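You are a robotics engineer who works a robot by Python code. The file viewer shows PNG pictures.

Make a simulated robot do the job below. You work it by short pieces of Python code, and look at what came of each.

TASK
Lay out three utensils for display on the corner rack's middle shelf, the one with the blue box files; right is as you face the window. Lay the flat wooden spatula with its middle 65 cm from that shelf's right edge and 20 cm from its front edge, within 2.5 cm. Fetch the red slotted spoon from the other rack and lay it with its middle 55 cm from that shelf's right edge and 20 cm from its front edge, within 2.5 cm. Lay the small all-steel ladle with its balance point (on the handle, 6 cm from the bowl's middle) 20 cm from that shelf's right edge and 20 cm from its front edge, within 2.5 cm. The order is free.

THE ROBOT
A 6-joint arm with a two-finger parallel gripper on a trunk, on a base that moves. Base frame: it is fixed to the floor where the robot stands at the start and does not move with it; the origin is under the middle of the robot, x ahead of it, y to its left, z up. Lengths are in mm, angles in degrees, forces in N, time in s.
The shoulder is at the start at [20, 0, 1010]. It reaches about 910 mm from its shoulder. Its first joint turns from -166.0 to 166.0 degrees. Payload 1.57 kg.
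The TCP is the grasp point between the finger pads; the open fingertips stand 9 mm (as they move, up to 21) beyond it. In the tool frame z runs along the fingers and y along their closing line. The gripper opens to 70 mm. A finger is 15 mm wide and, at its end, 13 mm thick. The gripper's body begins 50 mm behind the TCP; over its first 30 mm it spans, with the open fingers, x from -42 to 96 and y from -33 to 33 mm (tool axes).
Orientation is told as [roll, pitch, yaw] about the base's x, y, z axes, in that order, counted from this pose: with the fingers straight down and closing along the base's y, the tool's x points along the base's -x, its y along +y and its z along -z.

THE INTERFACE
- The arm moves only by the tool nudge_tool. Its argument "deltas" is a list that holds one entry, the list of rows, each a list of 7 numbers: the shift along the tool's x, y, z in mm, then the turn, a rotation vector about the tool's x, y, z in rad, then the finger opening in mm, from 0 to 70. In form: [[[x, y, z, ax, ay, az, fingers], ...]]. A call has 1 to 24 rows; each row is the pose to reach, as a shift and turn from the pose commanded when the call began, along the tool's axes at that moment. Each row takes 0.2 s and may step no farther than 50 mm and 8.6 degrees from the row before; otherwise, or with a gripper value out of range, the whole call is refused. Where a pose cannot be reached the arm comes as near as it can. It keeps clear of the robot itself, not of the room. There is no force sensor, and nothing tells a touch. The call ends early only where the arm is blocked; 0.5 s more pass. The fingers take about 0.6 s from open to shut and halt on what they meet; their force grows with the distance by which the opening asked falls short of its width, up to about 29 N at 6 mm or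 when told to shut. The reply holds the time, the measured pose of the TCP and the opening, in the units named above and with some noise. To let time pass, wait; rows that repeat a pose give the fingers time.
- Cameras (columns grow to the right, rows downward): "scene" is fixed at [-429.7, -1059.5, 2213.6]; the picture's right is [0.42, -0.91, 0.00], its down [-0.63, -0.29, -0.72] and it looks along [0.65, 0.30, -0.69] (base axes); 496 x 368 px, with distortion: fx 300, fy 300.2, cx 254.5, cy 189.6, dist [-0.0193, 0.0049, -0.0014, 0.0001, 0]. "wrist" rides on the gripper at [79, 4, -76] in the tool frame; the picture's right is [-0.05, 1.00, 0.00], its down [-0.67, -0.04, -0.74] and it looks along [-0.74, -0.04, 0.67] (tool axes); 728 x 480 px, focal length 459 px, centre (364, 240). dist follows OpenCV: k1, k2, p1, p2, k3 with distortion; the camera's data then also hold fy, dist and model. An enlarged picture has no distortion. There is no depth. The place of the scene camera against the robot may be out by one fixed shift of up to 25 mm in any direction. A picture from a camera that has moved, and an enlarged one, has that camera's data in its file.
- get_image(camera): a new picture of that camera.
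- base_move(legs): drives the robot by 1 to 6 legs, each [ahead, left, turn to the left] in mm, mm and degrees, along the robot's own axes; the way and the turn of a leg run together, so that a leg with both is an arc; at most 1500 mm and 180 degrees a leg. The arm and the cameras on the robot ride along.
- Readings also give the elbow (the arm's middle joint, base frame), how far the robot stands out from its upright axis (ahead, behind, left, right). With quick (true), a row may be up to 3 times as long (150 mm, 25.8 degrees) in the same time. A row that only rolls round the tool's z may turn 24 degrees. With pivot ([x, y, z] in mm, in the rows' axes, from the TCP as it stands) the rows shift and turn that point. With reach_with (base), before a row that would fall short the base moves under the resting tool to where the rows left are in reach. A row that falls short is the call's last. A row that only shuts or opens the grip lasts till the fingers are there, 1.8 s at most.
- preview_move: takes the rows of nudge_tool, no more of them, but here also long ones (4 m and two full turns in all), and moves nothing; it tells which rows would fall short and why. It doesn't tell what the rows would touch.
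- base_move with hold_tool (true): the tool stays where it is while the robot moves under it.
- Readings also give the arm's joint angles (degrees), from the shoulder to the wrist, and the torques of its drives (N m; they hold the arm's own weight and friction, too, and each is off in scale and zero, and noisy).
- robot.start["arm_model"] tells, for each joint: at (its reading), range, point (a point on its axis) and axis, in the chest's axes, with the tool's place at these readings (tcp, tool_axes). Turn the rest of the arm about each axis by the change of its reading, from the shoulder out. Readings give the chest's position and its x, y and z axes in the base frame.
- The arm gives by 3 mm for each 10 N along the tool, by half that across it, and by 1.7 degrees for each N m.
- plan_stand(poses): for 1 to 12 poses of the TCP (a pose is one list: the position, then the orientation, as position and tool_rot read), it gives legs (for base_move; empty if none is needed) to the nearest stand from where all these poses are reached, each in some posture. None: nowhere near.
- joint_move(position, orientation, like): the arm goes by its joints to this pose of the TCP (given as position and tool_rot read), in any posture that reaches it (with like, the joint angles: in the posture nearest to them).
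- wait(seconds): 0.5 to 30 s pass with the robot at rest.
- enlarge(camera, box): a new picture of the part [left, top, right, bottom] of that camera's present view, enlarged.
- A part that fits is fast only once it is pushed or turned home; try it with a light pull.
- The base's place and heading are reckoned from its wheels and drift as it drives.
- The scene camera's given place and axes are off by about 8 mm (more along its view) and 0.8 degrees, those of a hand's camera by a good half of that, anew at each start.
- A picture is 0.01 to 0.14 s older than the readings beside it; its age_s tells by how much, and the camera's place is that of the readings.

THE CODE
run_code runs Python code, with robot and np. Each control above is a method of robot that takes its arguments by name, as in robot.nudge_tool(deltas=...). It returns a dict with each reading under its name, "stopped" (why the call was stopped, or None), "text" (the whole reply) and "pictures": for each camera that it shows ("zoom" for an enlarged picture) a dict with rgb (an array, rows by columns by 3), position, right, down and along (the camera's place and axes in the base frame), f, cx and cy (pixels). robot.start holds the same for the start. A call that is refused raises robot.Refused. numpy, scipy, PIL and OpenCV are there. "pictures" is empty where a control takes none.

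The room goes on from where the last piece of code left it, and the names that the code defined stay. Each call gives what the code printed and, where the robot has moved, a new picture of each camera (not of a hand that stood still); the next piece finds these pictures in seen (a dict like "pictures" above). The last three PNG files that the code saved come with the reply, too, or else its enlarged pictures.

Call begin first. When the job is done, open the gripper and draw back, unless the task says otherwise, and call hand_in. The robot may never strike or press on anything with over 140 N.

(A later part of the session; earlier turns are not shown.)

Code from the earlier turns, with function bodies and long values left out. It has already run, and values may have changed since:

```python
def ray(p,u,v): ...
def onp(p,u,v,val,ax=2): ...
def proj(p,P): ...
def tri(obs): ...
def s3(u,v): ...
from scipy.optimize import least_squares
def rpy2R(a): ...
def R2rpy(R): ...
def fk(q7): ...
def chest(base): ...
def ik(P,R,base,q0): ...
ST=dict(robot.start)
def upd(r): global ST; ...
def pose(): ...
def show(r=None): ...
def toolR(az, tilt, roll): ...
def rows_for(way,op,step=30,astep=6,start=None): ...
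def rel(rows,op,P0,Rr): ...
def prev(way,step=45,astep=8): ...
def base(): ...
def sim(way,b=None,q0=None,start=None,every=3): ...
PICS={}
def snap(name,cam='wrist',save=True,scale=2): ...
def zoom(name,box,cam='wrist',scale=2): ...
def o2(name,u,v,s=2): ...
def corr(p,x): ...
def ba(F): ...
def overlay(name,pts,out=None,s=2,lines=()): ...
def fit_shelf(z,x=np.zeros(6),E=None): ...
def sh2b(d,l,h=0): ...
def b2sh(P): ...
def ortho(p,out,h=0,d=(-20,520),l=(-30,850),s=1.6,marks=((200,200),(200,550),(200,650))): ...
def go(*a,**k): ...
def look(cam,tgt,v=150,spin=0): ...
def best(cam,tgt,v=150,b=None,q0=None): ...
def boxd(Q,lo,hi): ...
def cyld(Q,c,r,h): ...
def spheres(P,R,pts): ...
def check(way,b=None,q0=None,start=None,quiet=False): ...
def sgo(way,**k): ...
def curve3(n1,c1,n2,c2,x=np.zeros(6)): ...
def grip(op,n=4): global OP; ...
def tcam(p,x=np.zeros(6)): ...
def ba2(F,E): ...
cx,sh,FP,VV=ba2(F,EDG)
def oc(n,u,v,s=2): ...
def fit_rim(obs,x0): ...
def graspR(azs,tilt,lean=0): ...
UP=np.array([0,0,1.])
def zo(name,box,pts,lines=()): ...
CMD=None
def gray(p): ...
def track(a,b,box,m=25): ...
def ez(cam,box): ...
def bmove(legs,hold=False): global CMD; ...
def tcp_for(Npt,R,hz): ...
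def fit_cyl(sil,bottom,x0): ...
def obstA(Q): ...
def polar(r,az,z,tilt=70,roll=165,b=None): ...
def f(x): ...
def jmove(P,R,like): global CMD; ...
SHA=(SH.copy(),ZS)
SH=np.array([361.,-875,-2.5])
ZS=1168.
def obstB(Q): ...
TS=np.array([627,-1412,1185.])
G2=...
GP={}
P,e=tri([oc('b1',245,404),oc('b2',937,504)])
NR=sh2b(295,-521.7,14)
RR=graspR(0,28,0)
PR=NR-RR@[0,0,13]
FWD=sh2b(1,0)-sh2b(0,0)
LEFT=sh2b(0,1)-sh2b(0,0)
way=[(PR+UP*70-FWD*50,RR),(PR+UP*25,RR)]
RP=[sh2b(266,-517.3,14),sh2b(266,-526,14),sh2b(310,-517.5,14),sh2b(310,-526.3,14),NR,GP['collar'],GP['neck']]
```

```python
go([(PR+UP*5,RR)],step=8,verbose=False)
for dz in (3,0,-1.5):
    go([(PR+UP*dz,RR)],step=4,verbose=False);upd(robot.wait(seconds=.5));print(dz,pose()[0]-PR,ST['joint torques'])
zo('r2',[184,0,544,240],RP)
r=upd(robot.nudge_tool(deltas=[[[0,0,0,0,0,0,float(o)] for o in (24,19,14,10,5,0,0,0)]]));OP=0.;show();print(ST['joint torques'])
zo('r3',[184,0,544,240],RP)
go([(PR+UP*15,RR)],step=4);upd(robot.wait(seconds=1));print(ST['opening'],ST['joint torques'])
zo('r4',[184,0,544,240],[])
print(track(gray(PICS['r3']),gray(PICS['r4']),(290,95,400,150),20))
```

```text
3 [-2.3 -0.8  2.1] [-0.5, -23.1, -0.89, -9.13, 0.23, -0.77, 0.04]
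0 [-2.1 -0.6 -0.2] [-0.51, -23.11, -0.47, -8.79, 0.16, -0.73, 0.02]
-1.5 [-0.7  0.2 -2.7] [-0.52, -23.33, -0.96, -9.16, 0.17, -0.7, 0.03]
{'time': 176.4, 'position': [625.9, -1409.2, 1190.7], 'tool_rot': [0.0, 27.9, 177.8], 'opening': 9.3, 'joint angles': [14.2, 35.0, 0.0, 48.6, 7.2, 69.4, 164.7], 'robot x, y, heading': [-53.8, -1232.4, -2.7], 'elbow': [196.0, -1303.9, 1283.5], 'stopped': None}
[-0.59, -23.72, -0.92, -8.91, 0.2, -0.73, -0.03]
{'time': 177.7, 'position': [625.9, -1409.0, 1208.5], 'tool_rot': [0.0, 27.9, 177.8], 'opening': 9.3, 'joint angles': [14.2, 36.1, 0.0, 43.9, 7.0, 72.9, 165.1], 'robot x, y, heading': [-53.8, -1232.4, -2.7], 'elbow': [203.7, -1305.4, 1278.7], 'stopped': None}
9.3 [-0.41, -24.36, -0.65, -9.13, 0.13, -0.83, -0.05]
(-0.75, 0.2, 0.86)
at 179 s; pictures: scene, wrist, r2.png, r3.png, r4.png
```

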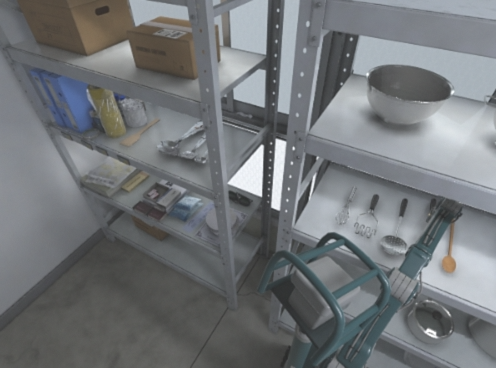

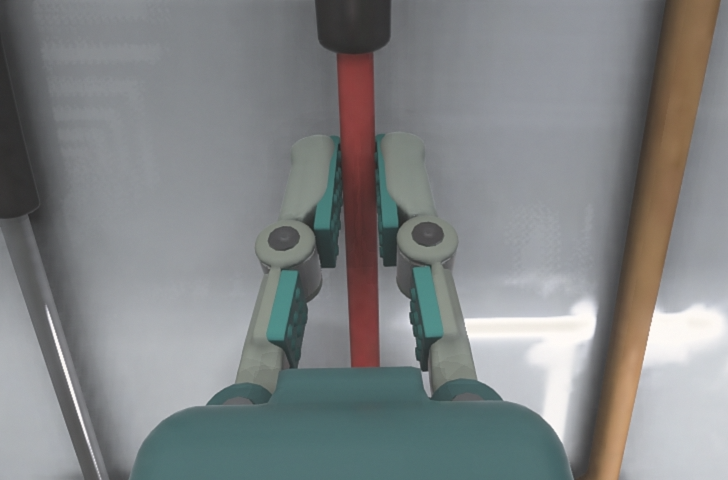

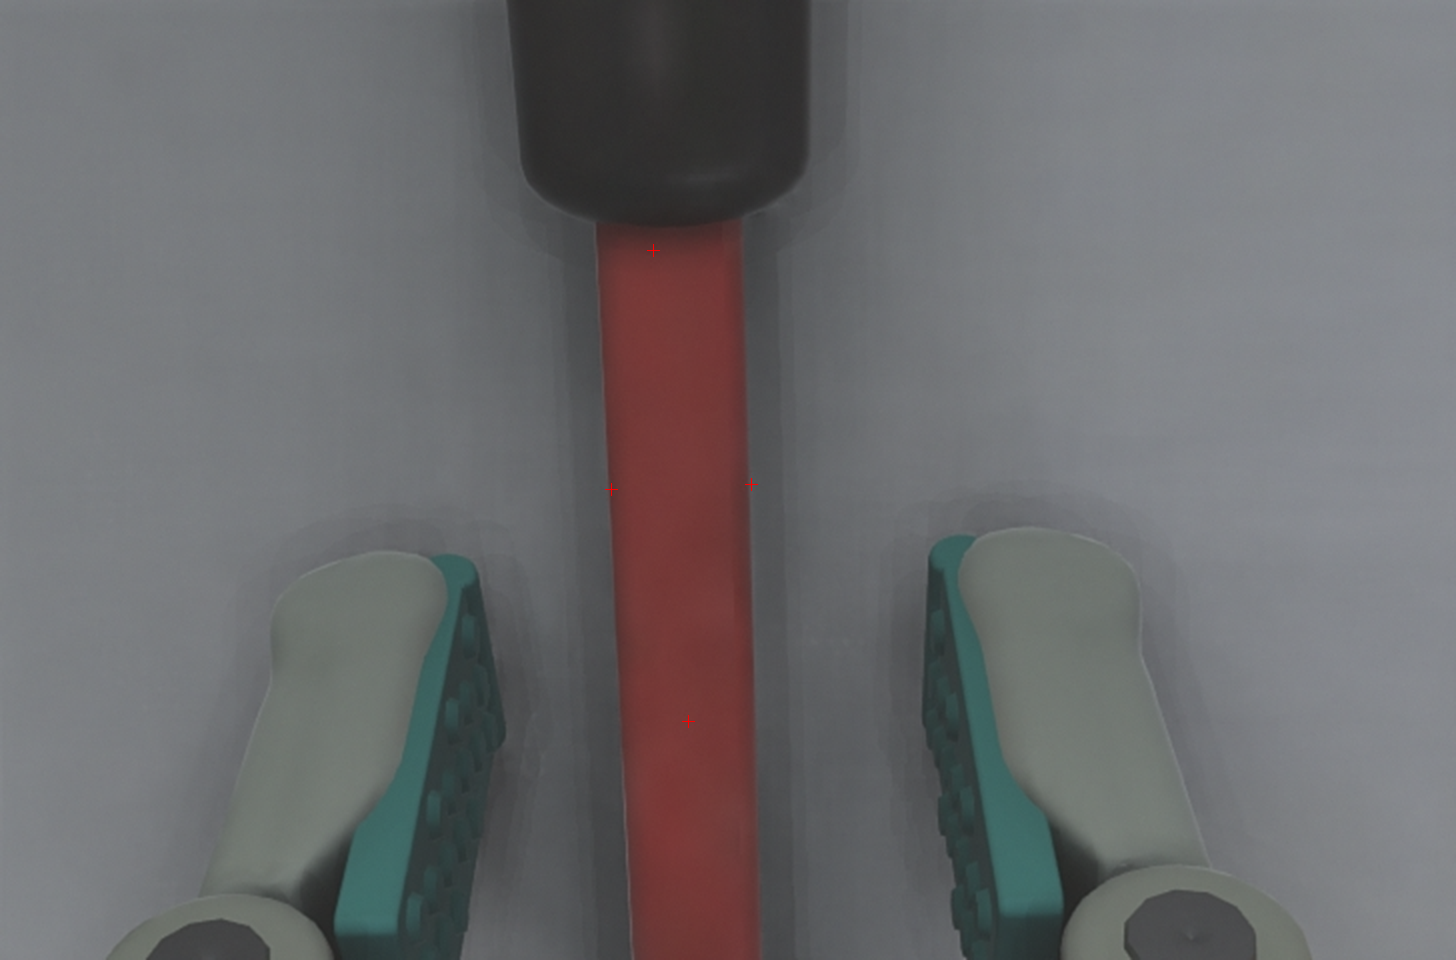

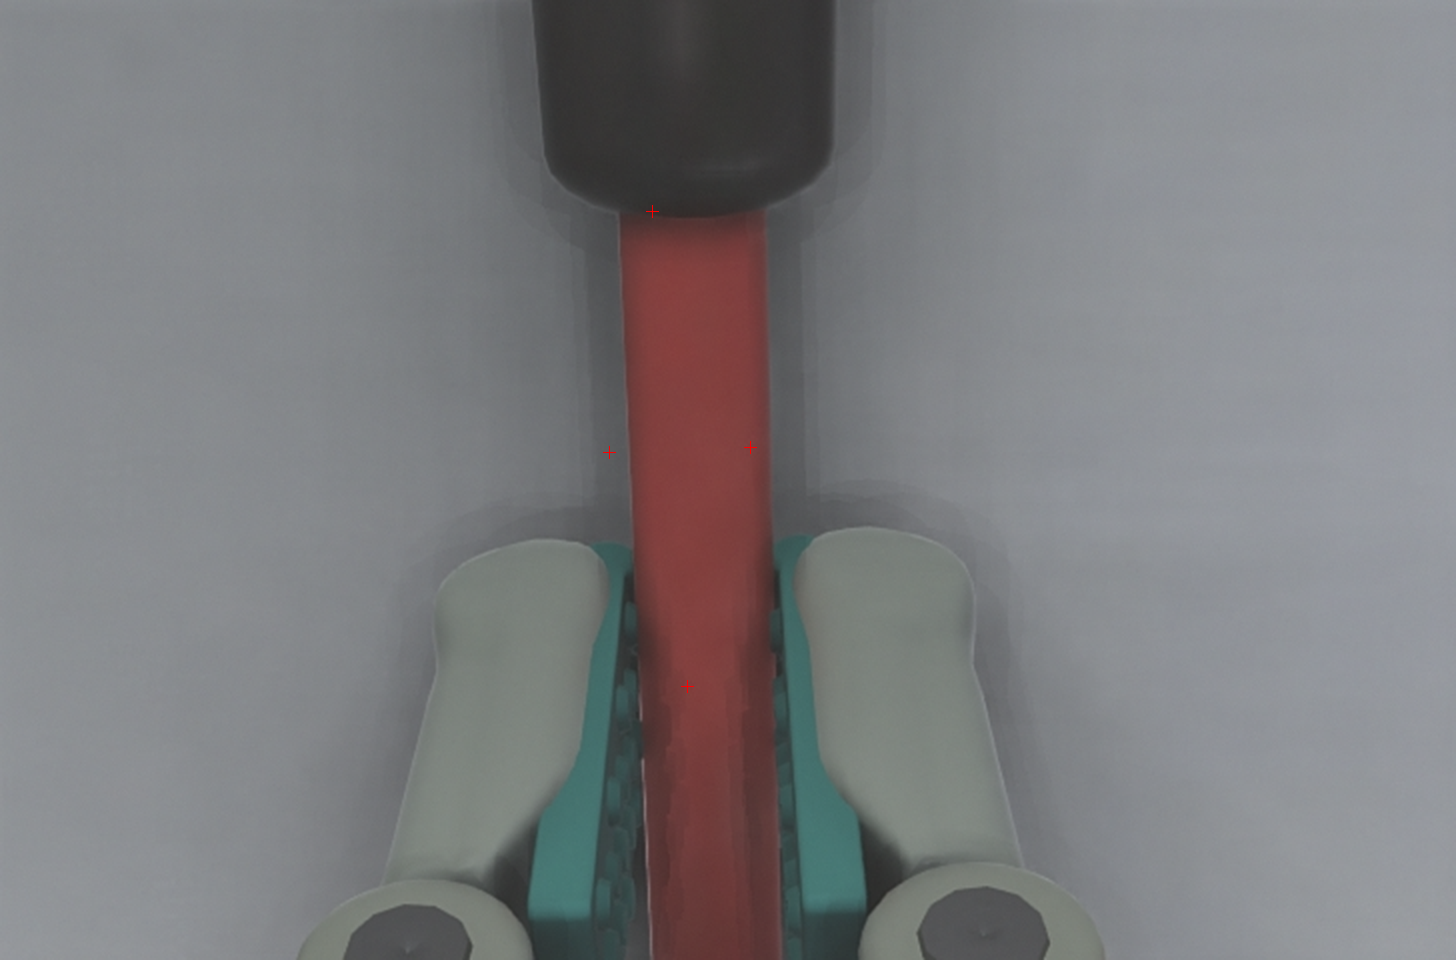

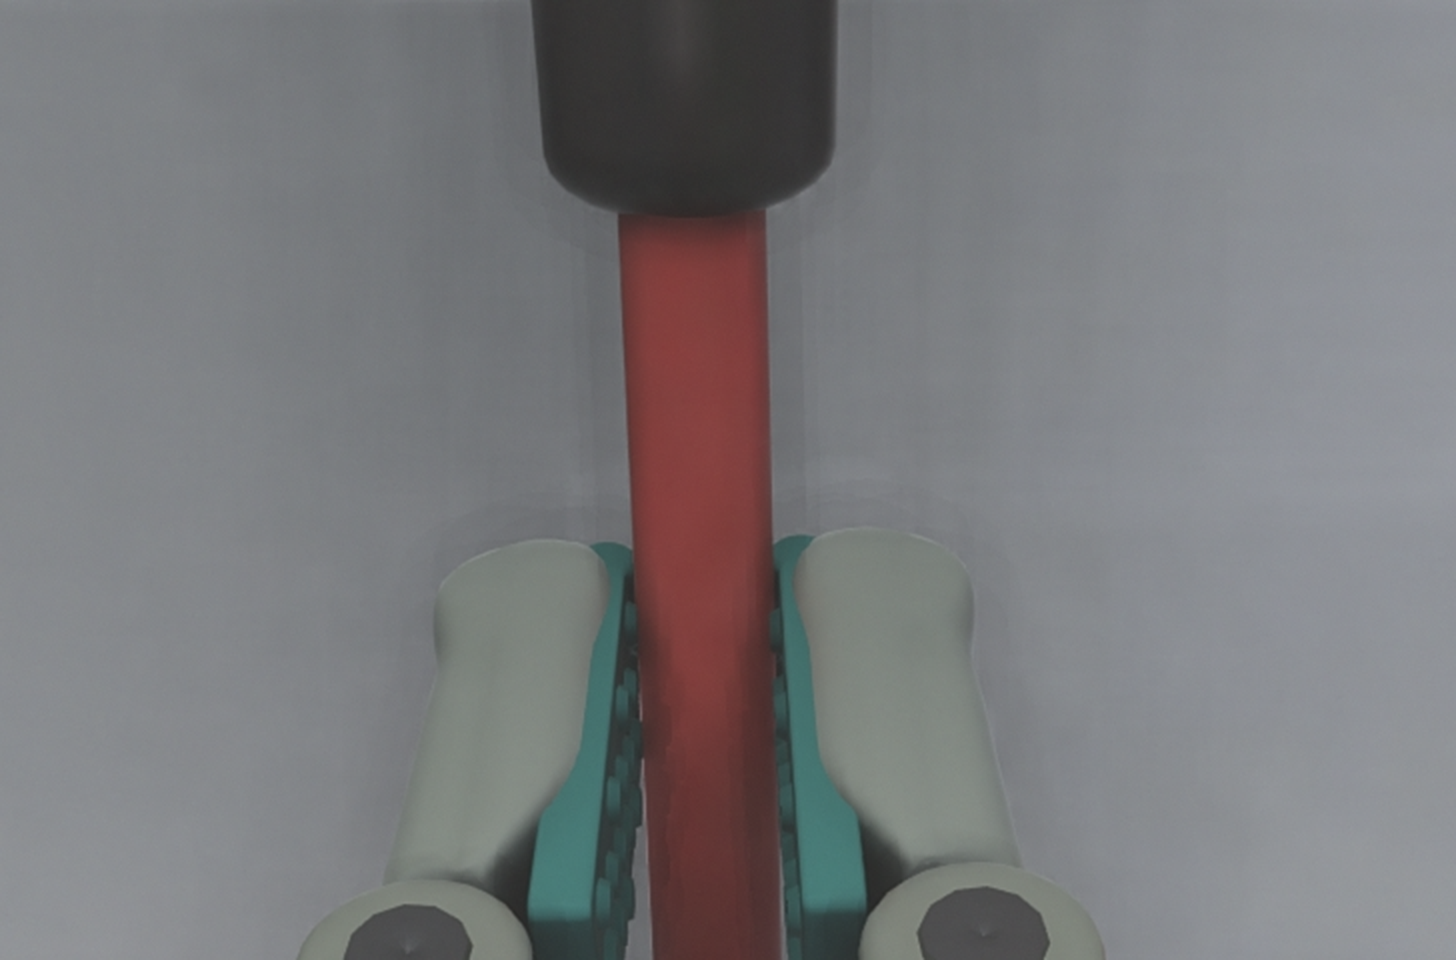

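```python
PGR=np.array([625.8,-1409.3,1191.5])
def totool(Q): return RR.T@(Q-PGR)
SPO={k:totool(sh2b(d,-523,h)) for k,(d,h) in dict(tip=(116,29),bowl=(170,2),mid=(283.5,14),end=(451,12)).items()};print(SPO)
way=[(PR+UP*25-FWD*10,RR),(PR+UP*80-FWD*70,RR),(PR+UP*125-FWD*230+LEFT*55,RR)]
prev(way);sgo(way,step=12)
upd(robot.wait(seconds=.5))
print(track(gray(PICS['r3']),gray(ez('wrist',[184,0,544,240])),(290,95,400,150),20))
zoom('s15',[330,190,490,310],'scene')
bmove([[-310,0,-.6]])
P,R=pose();print(b2sh(P+R@SPO['end']),ST['opening'])
```

```text
{'tip': array([-149.2,    0.8,  -85.5]), 'bowl': array([-114.2,    0.8,  -36.3]), 'mid': array([-8.3,  0.8,  6.3]), 'end': array([138.7,   0.8,  86.7])}
every row is in reach
end q [ 14.6  -2.9  80.7   7.1  75.2 165.1] clear {'board': (61, 'knuckle'), 'upper': (16, 'wrist')}
{'time': 184.7, 'position': [398.5, -1346.2, 1318.0], 'tool_rot': [0.0, 27.9, 177.8], 'opening': 9.3, 'joint angles': [14.9, -3.8, 0.0, 81.3, 7.3, 75.5, 164.7], 'robot x, y, heading': [-53.8, -1232.4, -2.7], 'elbow': [-15.2, -1239.9, 1372.0], 'stopped': None}
(-17.09, -2.28, 0.69)
{'time': 187.4, 'position': [82.1, -1332.1, 1319.0], 'tool_rot': [0.2, 27.8, 177.2], 'opening': 9.3, 'joint angles': [14.8, -3.8, 0.0, 81.2, 7.2, 75.6, 164.8], 'robot x, y, heading': [-368.2, -1221.1, -2.9], 'elbow': [-330.4, -1225.2, 1374.2], 'stopped': None}
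[ -95.6 -470.7  138.9] 9.3
at 187 s; pictures: scene, wrist, s15.png
```

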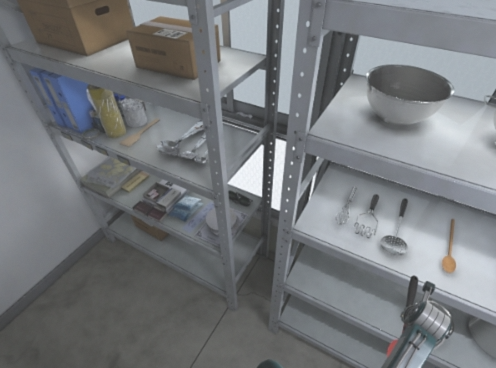

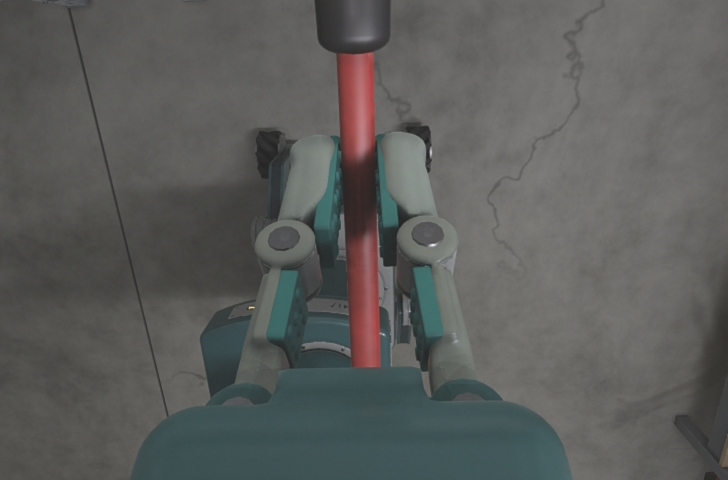

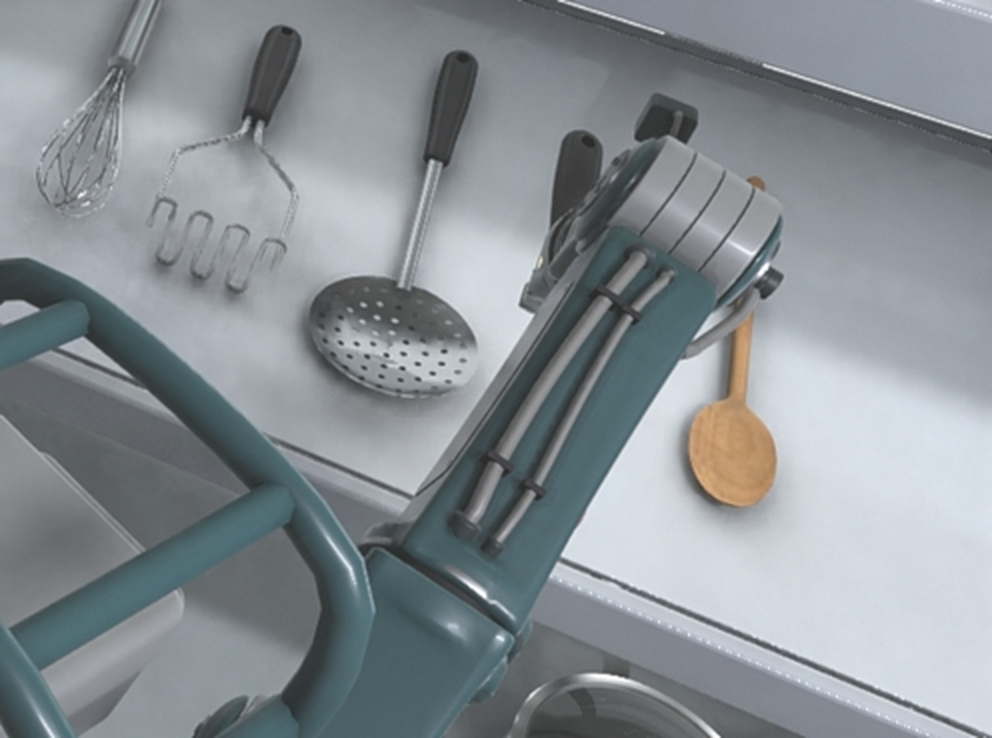

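```python
SHB=(SH.copy(),ZS);SH,ZS=SHA[0].copy(),SHA[1];OBST=obstA
FWD=sh2b(1,0)-sh2b(0,0);LEFT=sh2b(0,1)-sh2b(0,0)
bmove([[-10,730,0]])
P,R=pose();print(b2sh(P+R@SPO['end']),ST['opening'])
bmove([[0,715,0]])
P,R=pose();print(b2sh(P+R@SPO['end']),b2sh(P),b2sh([*base()[:2],0]),ST['opening'])
zoom('s16',[0,60,240,240],'scene')
```

```text
{'time': 192.0, 'position': [109.0, -587.3, 1319.2], 'tool_rot': [0.1, 27.8, 177.9], 'opening': 9.3, 'joint angles': [14.8, -3.8, 0.0, 81.2, 7.2, 75.6, 164.8], 'robot x, y, heading': [-338.0, -475.9, -2.8], 'elbow': [-307.5, -485.2, 1376.8], 'stopped': None}
[-101.3 -111.3  106.7] 9.3
{'time': 196.5, 'position': [138.5, 135.5, 1319.6], 'tool_rot': [0.2, 27.9, 178.0], 'opening': 9.3, 'joint angles': [14.8, -3.8, 0.0, 81.2, 7.2, 75.6, 164.9], 'robot x, y, heading': [-311.4, 241.0, -2.0], 'elbow': [-280.8, 235.4, 1373.2], 'stopped': None}
[-114.2  612.2  107.3] [-277.3  609.3  119.1] [ -732.6   688.3 -1200.5] 9.3
at 197 s; pictures: scene, wrist, s16.png
```

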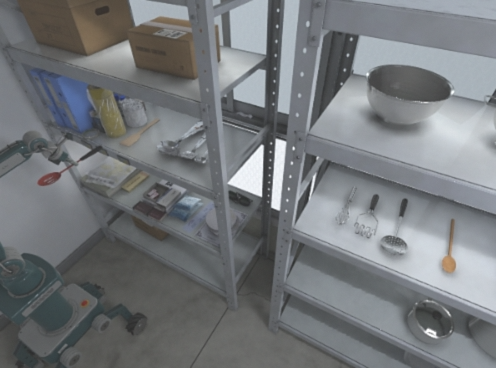

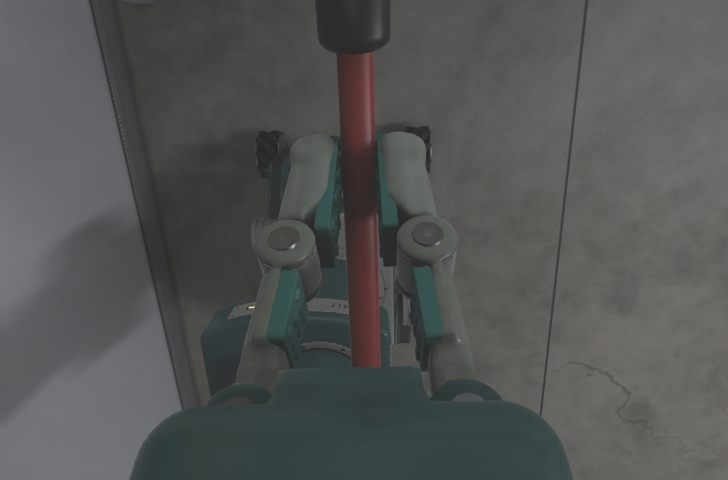

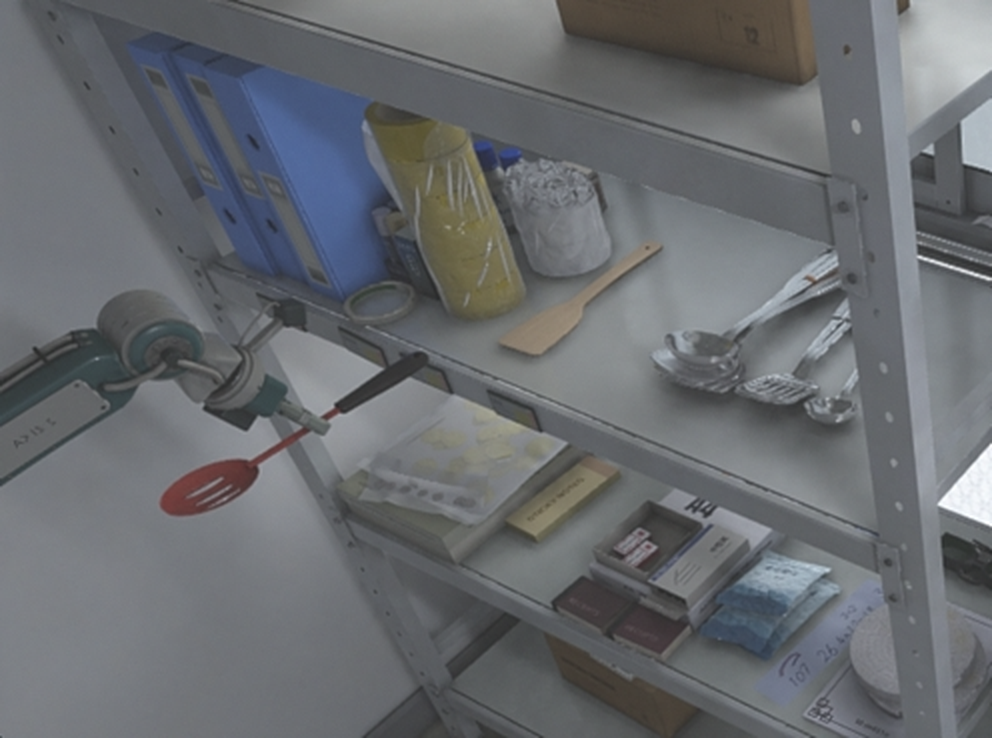

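```python
RA=graspR(4,28,0)
sgo([(sh2b(-277,550,110),RA)],step=12)
bmove([[285,-10,-1.2]])
P,R=pose();print(b2sh(P+R@SPO['end']),b2sh(P),b2sh([*base()[:2],0]))
sgo([(sh2b(120,545,115),graspR(4,38,0))],step=12,astep=2)
upd(robot.wait(seconds=.5));snap('c1');ortho(corr(PICS['c1'],cx),'oc1',h=4,l=(300,850),d=(-100,400),s=2)
```

```text
end q [ 24.1  -0.9  79.8  12.6  76.  152.9] clear {}
{'time': 198.1, 'position': [133.9, 73.6, 1309.3], 'tool_rot': [-0.4, 27.9, -179.5], 'opening': 9.3, 'joint angles': [24.5, -0.9, 0.0, 79.7, 13.2, 76.5, 152.4], 'robot x, y, heading': [-311.3, 241.4, -2.0], 'elbow': [-261.2, 227.9, 1373.8], 'stopped': None}
{'time': 200.2, 'position': [416.8, 42.9, 1309.1], 'tool_rot': [-0.2, 27.9, 179.4], 'opening': 9.3, 'joint angles': [24.4, -0.9, 0.0, 79.6, 13.0, 76.5, 152.5], 'robot x, y, heading': [-28.2, 219.0, -3.2], 'elbow': [24.6, 201.0, 1373.8], 'stopped': None}
[168.9 540.6  96.8] [  6.  533.2 108.6] [ -448.6   682.9 -1200.5]
end q [ 18.9  12.2  66.1  15.   66.7 155.6] clear {'upper': (64, 'wrist')}
{'time': 202.7, 'position': [531.9, 47.7, 1316.2], 'tool_rot': [-0.1, 38.3, -179.6], 'opening': 9.3, 'joint angles': [18.9, 11.3, 0.0, 66.8, 15.2, 66.5, 155.7], 'robot x, y, heading': [-28.0, 218.9, -3.2], 'elbow': [93.8, 178.8, 1358.7], 'stopped': None}
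at 203 s; pictures: scene, wrist, c1.png, oc1.png
```

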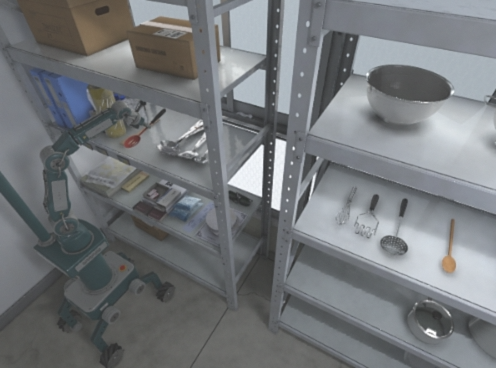

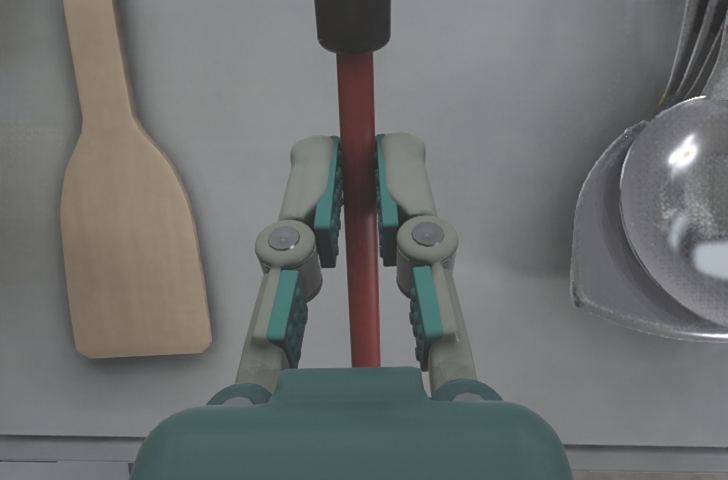

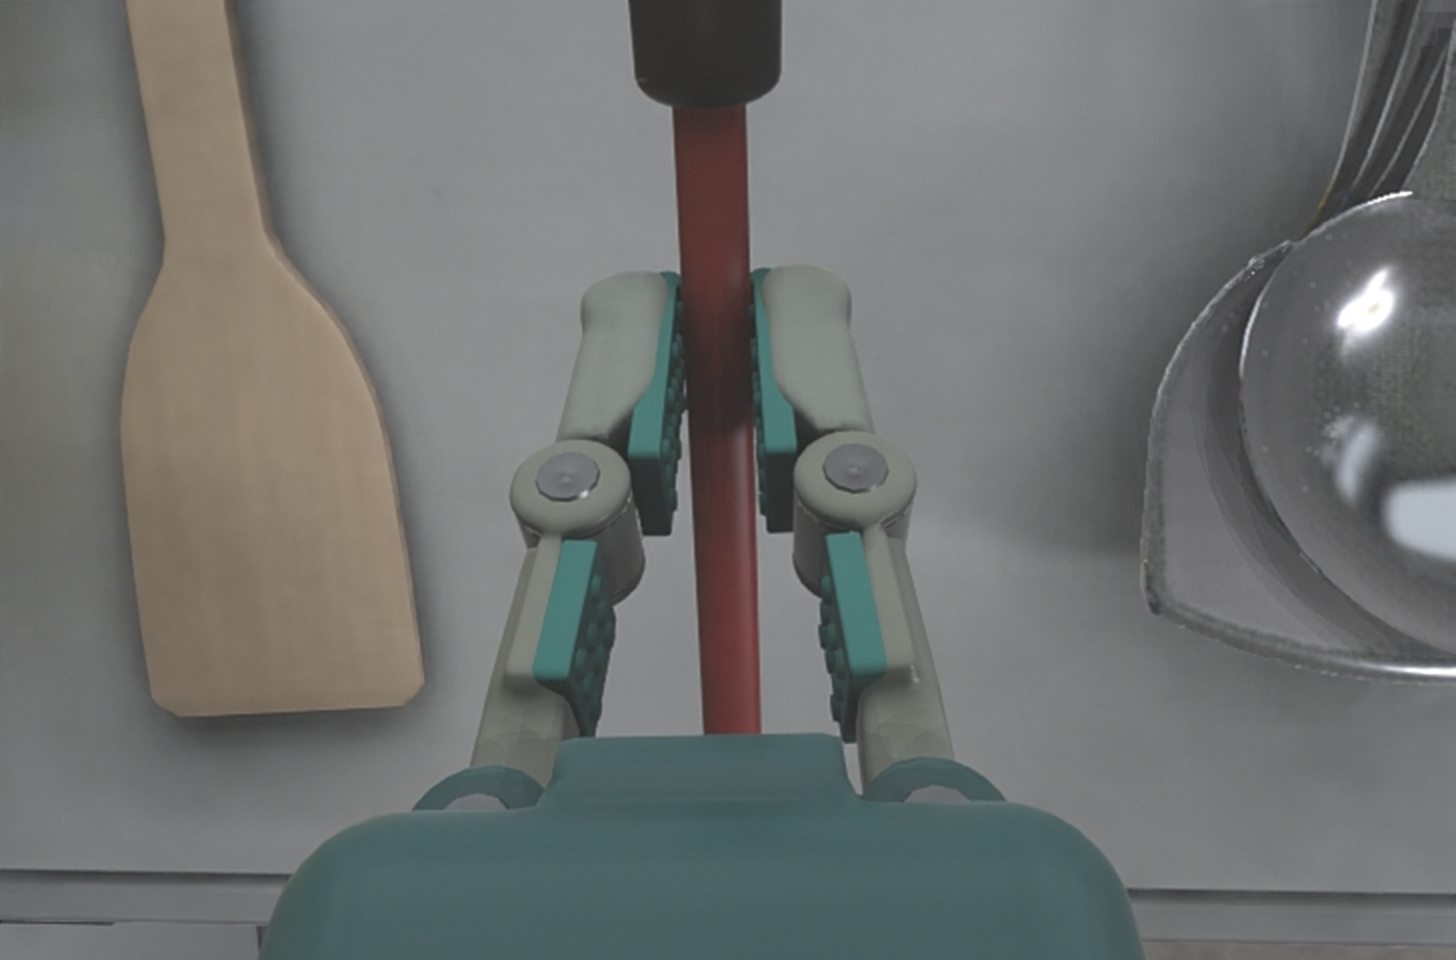

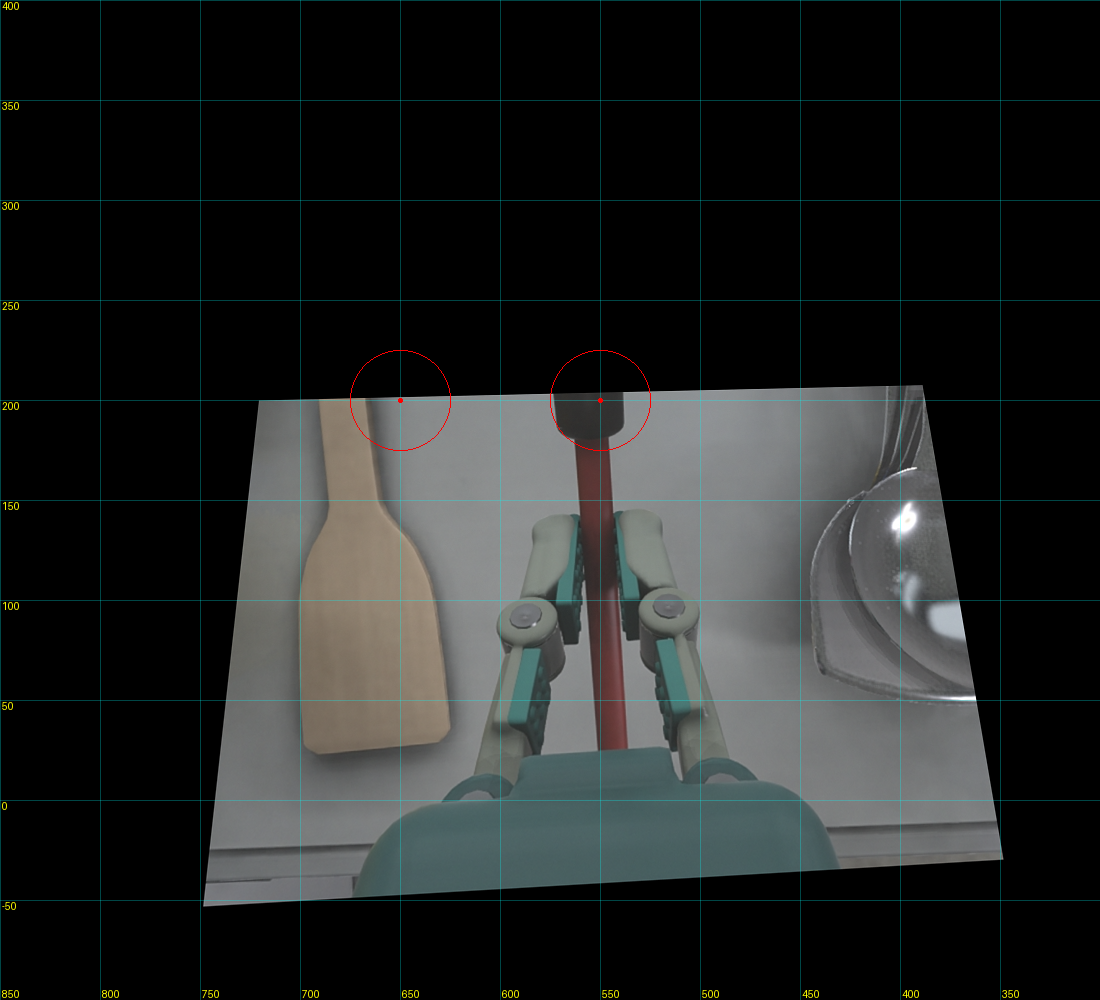

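```python
ref=[b2sh(onp(*oc('w14',u,v),ZS+6))[:2] for u,v in [(624,396),(678,438),(468,757),(487,753)]];print(ref,[b2sh(onp(*oc('w14',u,v),ZS))[:2] for u,v in [(2,558),(150,720),(285,872)]])
now=[onp(*oc('c1',u,v),ZS+6) for u,v in [(165,240),(268,232),(405,705),(424,683)]]
fe=[onp(*oc('c1',u,v),ZS) for u,v in [(3,869),(290,873),(1130,888),(1452,893)]]
def f(x):
    global SH
    SH=x
    return np.r_[[b2sh(q)[0] for q in fe],np.concatenate([(b2sh(q)[:2]-r)*[.3,1] for q,r in zip(now,ref)])]
s=least_squares(f,SHA[0]);SH=s.x;print(SH,s.fun)
FWD=sh2b(1,0)-sh2b(0,0);LEFT=sh2b(0,1)-sh2b(0,0)
print('base',b2sh([*base()[:2],0]),'tcp',b2sh(pose()[0]))
RA=graspR(3,28,0)
MID=sh2b(193,550,14-1.5)   # shelf A lies ~1.5 lower against its ZS than shelf B
PA=MID-RA@SPO['mid'];print(b2sh(PA),{k:b2sh(PA+RA@v) for k,v in SPO.items()})
print(check([(PA+UP*50,RA),(PA,RA),(PA+UP*60,RA)]))
ortho(corr(PICS['c1'],cx),'oc1',h=4,l=(300,850),d=(-100,400),s=2)
```

```text
[array([172.9, 659.6]), array([175.9, 636. ]), array([ 56.9, 606.7]), array([ 61.5, 603.6])] [array([  0.7, 746.1]), array([  1. , 679.2]), array([  0.6, 619.6])]
[ 379.  -469.8   -1.4] [-0.2  0.2  0.3  0.5 -0.4 -0.1 -0.8 -1.8 -1.1  2.1 -0.6 -0.2]
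base [ -423.3   678.9 -1200.5] tcp [141.2 521.3 116.8]
[197.3 551.   22. ] {'tip': array([ 25.7, 541.2,  27.5]), 'bowl': array([ 79.7, 544.1,   0.5]), 'mid': array([193. , 550. ,  12.5]), 'end': array([360.3, 558.8,  10.5])}
end q [ 12.7  26.3  48.2   8.3  78.8 162.8] clear {'board': (32, 'knuckle'), 'upper': (77, 'wrist')}
True
at 203 s; pictures: oc1.png
```

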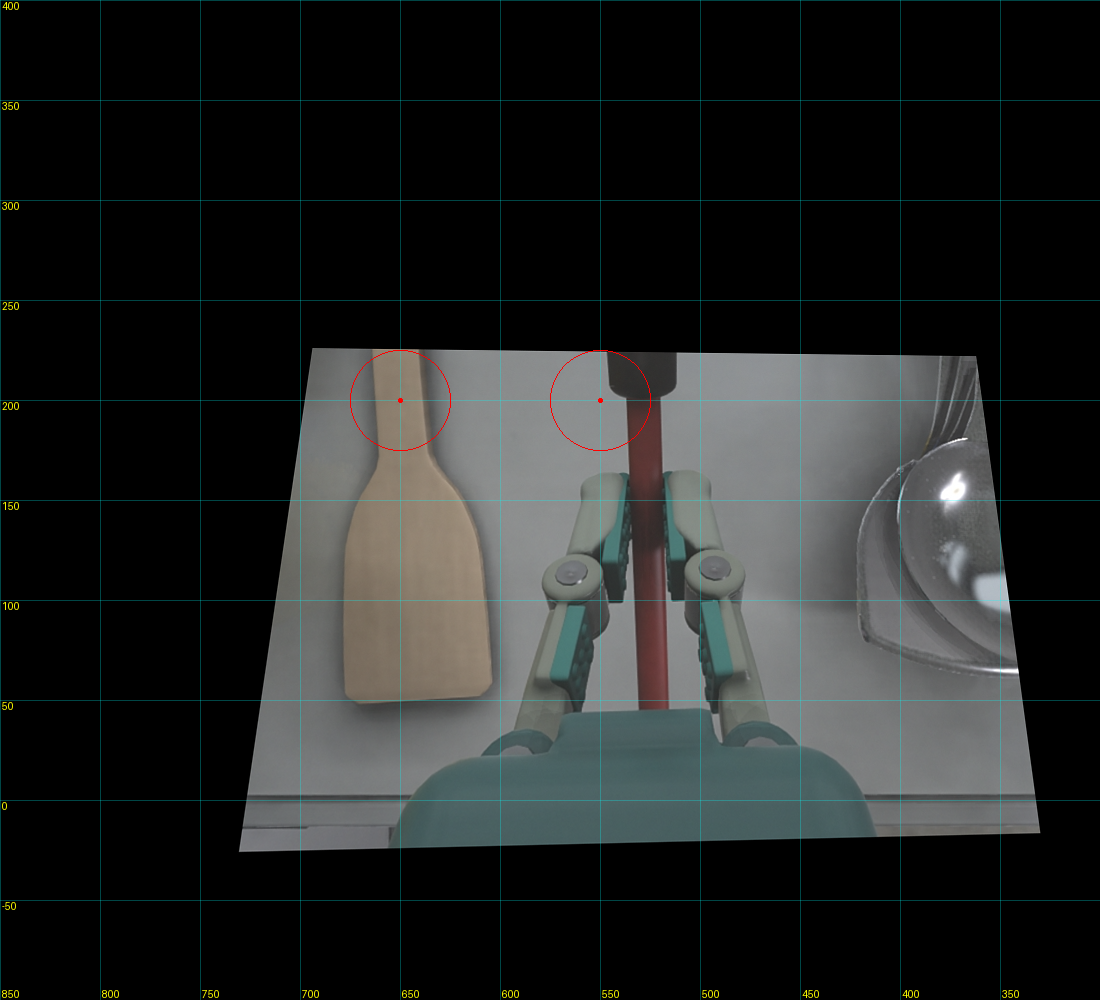

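```python
sgo([(PA+UP*55,RA),(PA+UP*14,RA)],step=10,astep=2)
upd(robot.wait(seconds=.5));print(pose()[0]-CMD[0],ST['joint torques'])
zoom('s17',[105,90,195,157],'scene')
t0=None
for dz in (10,7,5,4,3,2,1,0,-1,-2):
    go([(PA+UP*dz,RA)],step=4,verbose=False);upd(robot.wait(seconds=.5))
    tq=np.array(ST['joint torques']);print(dz,pose()[0]-PA,ST['opening'],ST['joint torques'])
    if dz==10: t0=tq
    elif tq[1]-t0[1]>1.4 or tq[5]-t0[5]>.16: break
DZ=dz
zoom('s18',[105,90,195,157],'scene')
```

```text
end q [ 12.7  23.1  60.7   8.7  69.6 161.4] clear {'board': (46, 'knuckle'), 'upper': (76, 'wrist')}
{'time': 206.2, 'position': [589.3, 76.0, 1238.0], 'tool_rot': [0.0, 28.2, -178.2], 'opening': 9.3, 'joint angles': [12.6, 22.2, 0.0, 61.5, 8.9, 69.4, 161.1], 'robot x, y, heading': [-28.0, 218.9, -3.2], 'elbow': [158.9, 171.8, 1331.5], 'stopped': None}
[ 0.  -0.4  1.6] [-0.85, -19.84, -0.47, -9.09, 0.23, -0.83, 0.04]
10 [-0.5  1.3 11.3] 9.3 [-0.6, -19.76, -0.31, -9.15, 0.17, -0.78, 0.04]
7 [0.8 0.6 7.8] 9.3 [-0.31, -19.84, -0.36, -8.85, 0.21, -0.77, 0.0]
5 [-0.8  0.2  5.3] 9.3 [-0.57, -19.79, -0.86, -9.46, 0.21, -0.81, 0.06]
4 [0.3 0.3 4.5] 9.3 [-0.67, -19.82, -0.52, -9.13, 0.22, -0.8, 0.0]
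3 [-0.3  0.1  3.5] 9.3 [-0.25, -20.27, -0.33, -9.54, 0.21, -0.85, 0.01]
2 [0.1 1.1 3.4] 9.3 [-0.6, -20.32, -0.36, -9.34, 0.2, -0.79, 0.04]
1 [-0.2  0.5  0.9] 9.3 [-0.64, -20.0, -0.54, -9.07, 0.26, -0.79, -0.03]
0 [0.6 0.  1.9] 9.3 [-0.62, -19.84, -0.4, -9.66, 0.22, -0.83, 0.01]
-1 [-0.9  0.3  0.1] 9.3 [-0.49, -19.87, -0.65, -9.41, 0.25, -0.74, 0.01]
-2 [-0.7  0.4 -0.2] 9.3 [-0.15, -19.65, -0.51, -8.74, 0.1, -0.71, 0.01]
at 217 s; pictures: scene, wrist, s17.png, s18.png
```

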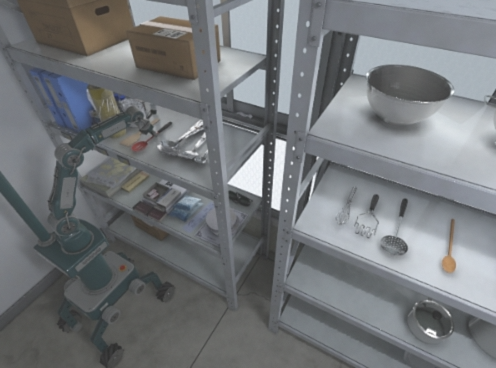

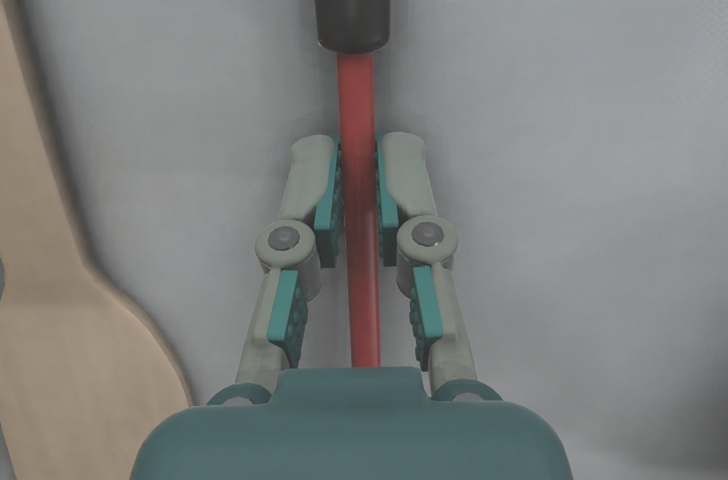

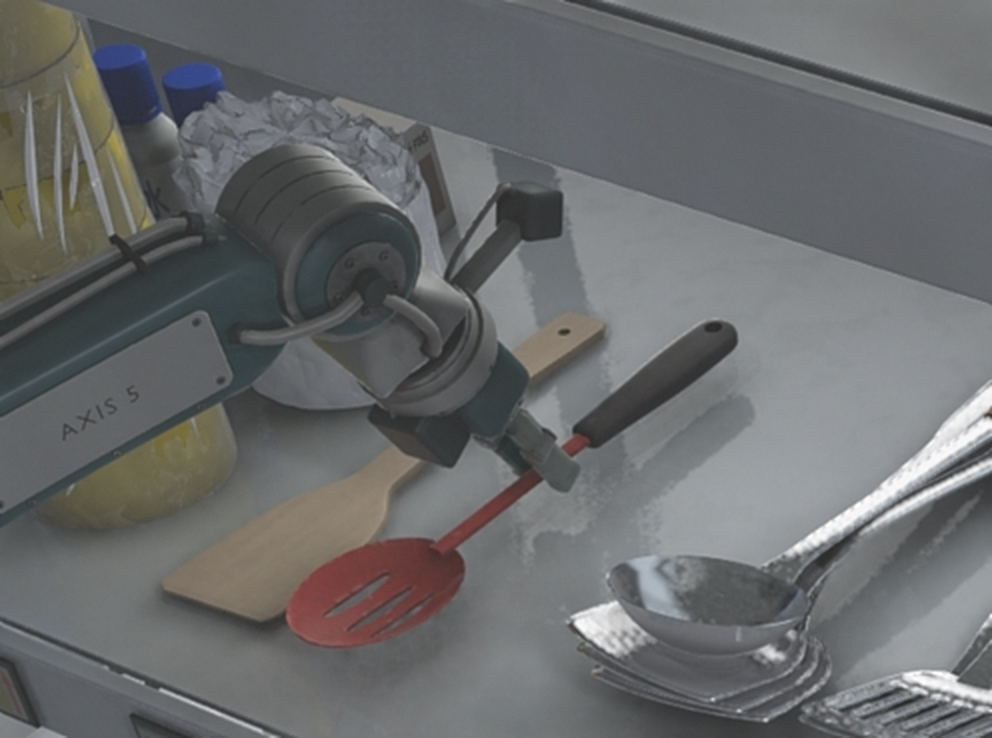

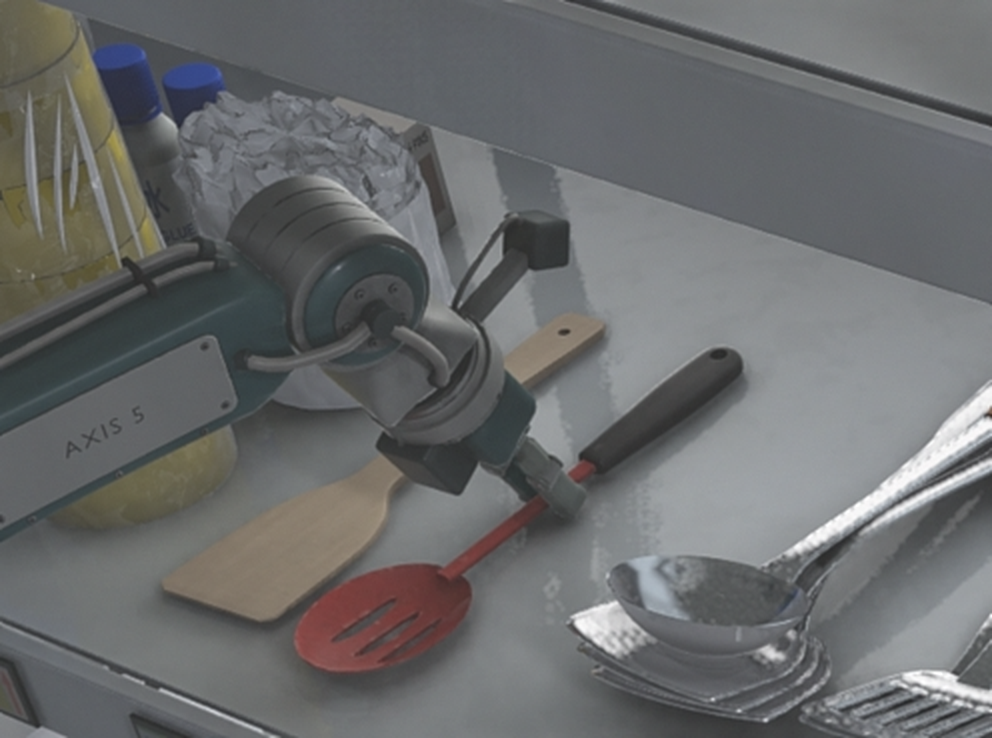

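```python
for dz in (-2.8,-3.6):
    go([(PA+UP*dz,RA)],step=4,verbose=False);upd(robot.wait(seconds=.5))
    tq=np.array(ST['joint torques']);print(dz,pose()[0]-PA,ST['opening'],ST['joint torques'])
    if tq[1]-t0[1]>1.0 or tq[5]-t0[5]>.14: break
else: raise RuntimeError('no contact yet')
r=upd(robot.nudge_tool(deltas=[[[0,0,0,0,0,0,float(o)] for o in (4,8,12,16,20,25,30,30)]]));OP=30.;show()
upd(robot.wait(seconds=1))
go([(PA+UP*45,RA)],step=8)
sgo([look(sh2b(40,545,300),sh2b(200,570,5),175,-10)])
grip(70);upd(robot.wait(seconds=.5))
snap('c2');ortho(corr(PICS['c2'],cx),'oc2',h=10,l=(250,850),d=(-50,520),s=1.8)
zoom('s19',[105,90,195,157],'scene')
```

```text
-2.8 [-0.6  0.3 -0.2] 9.3 [-0.5, -17.92, -0.45, -8.47, 0.14, -0.75, 0.04]
{'time': 220.2, 'position': [588.3, 78.6, 1221.0], 'tool_rot': [0.0, 28.2, -178.2], 'opening': 30.5, 'joint angles': [12.6, 21.5, 0.0, 65.2, 9.0, 66.5, 160.7], 'robot x, y, heading': [-28.1, 218.9, -3.2], 'elbow': [153.9, 172.7, 1329.7], 'stopped': None}
{'time': 222.9, 'position': [589.2, 76.7, 1267.3], 'tool_rot': [0.0, 28.0, -178.3], 'opening': 30.5, 'joint angles': [12.6, 24.0, 0.0, 53.7, 8.6, 75.4, 162.2], 'robot x, y, heading': [-28.1, 218.9, -3.2], 'elbow': [169.3, 165.9, 1322.8], 'stopped': None}
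end q [ 27.4  -3.5  84.5  55.   53.8 111.6] clear {'upper': (62, 'cam')}
{'time': 225.1, 'position': [475.7, 78.1, 1398.2], 'tool_rot': [19.9, 67.2, -144.2], 'opening': 30.5, 'joint angles': [27.5, -4.0, 0.0, 84.7, 54.7, 53.8, 111.9], 'robot x, y, heading': [-28.1, 218.9, -3.2], 'elbow': [3.5, 211.1, 1375.8], 'stopped': None}
at 227 s; pictures: scene, wrist, c2.png, oc2.png, s19.png
```

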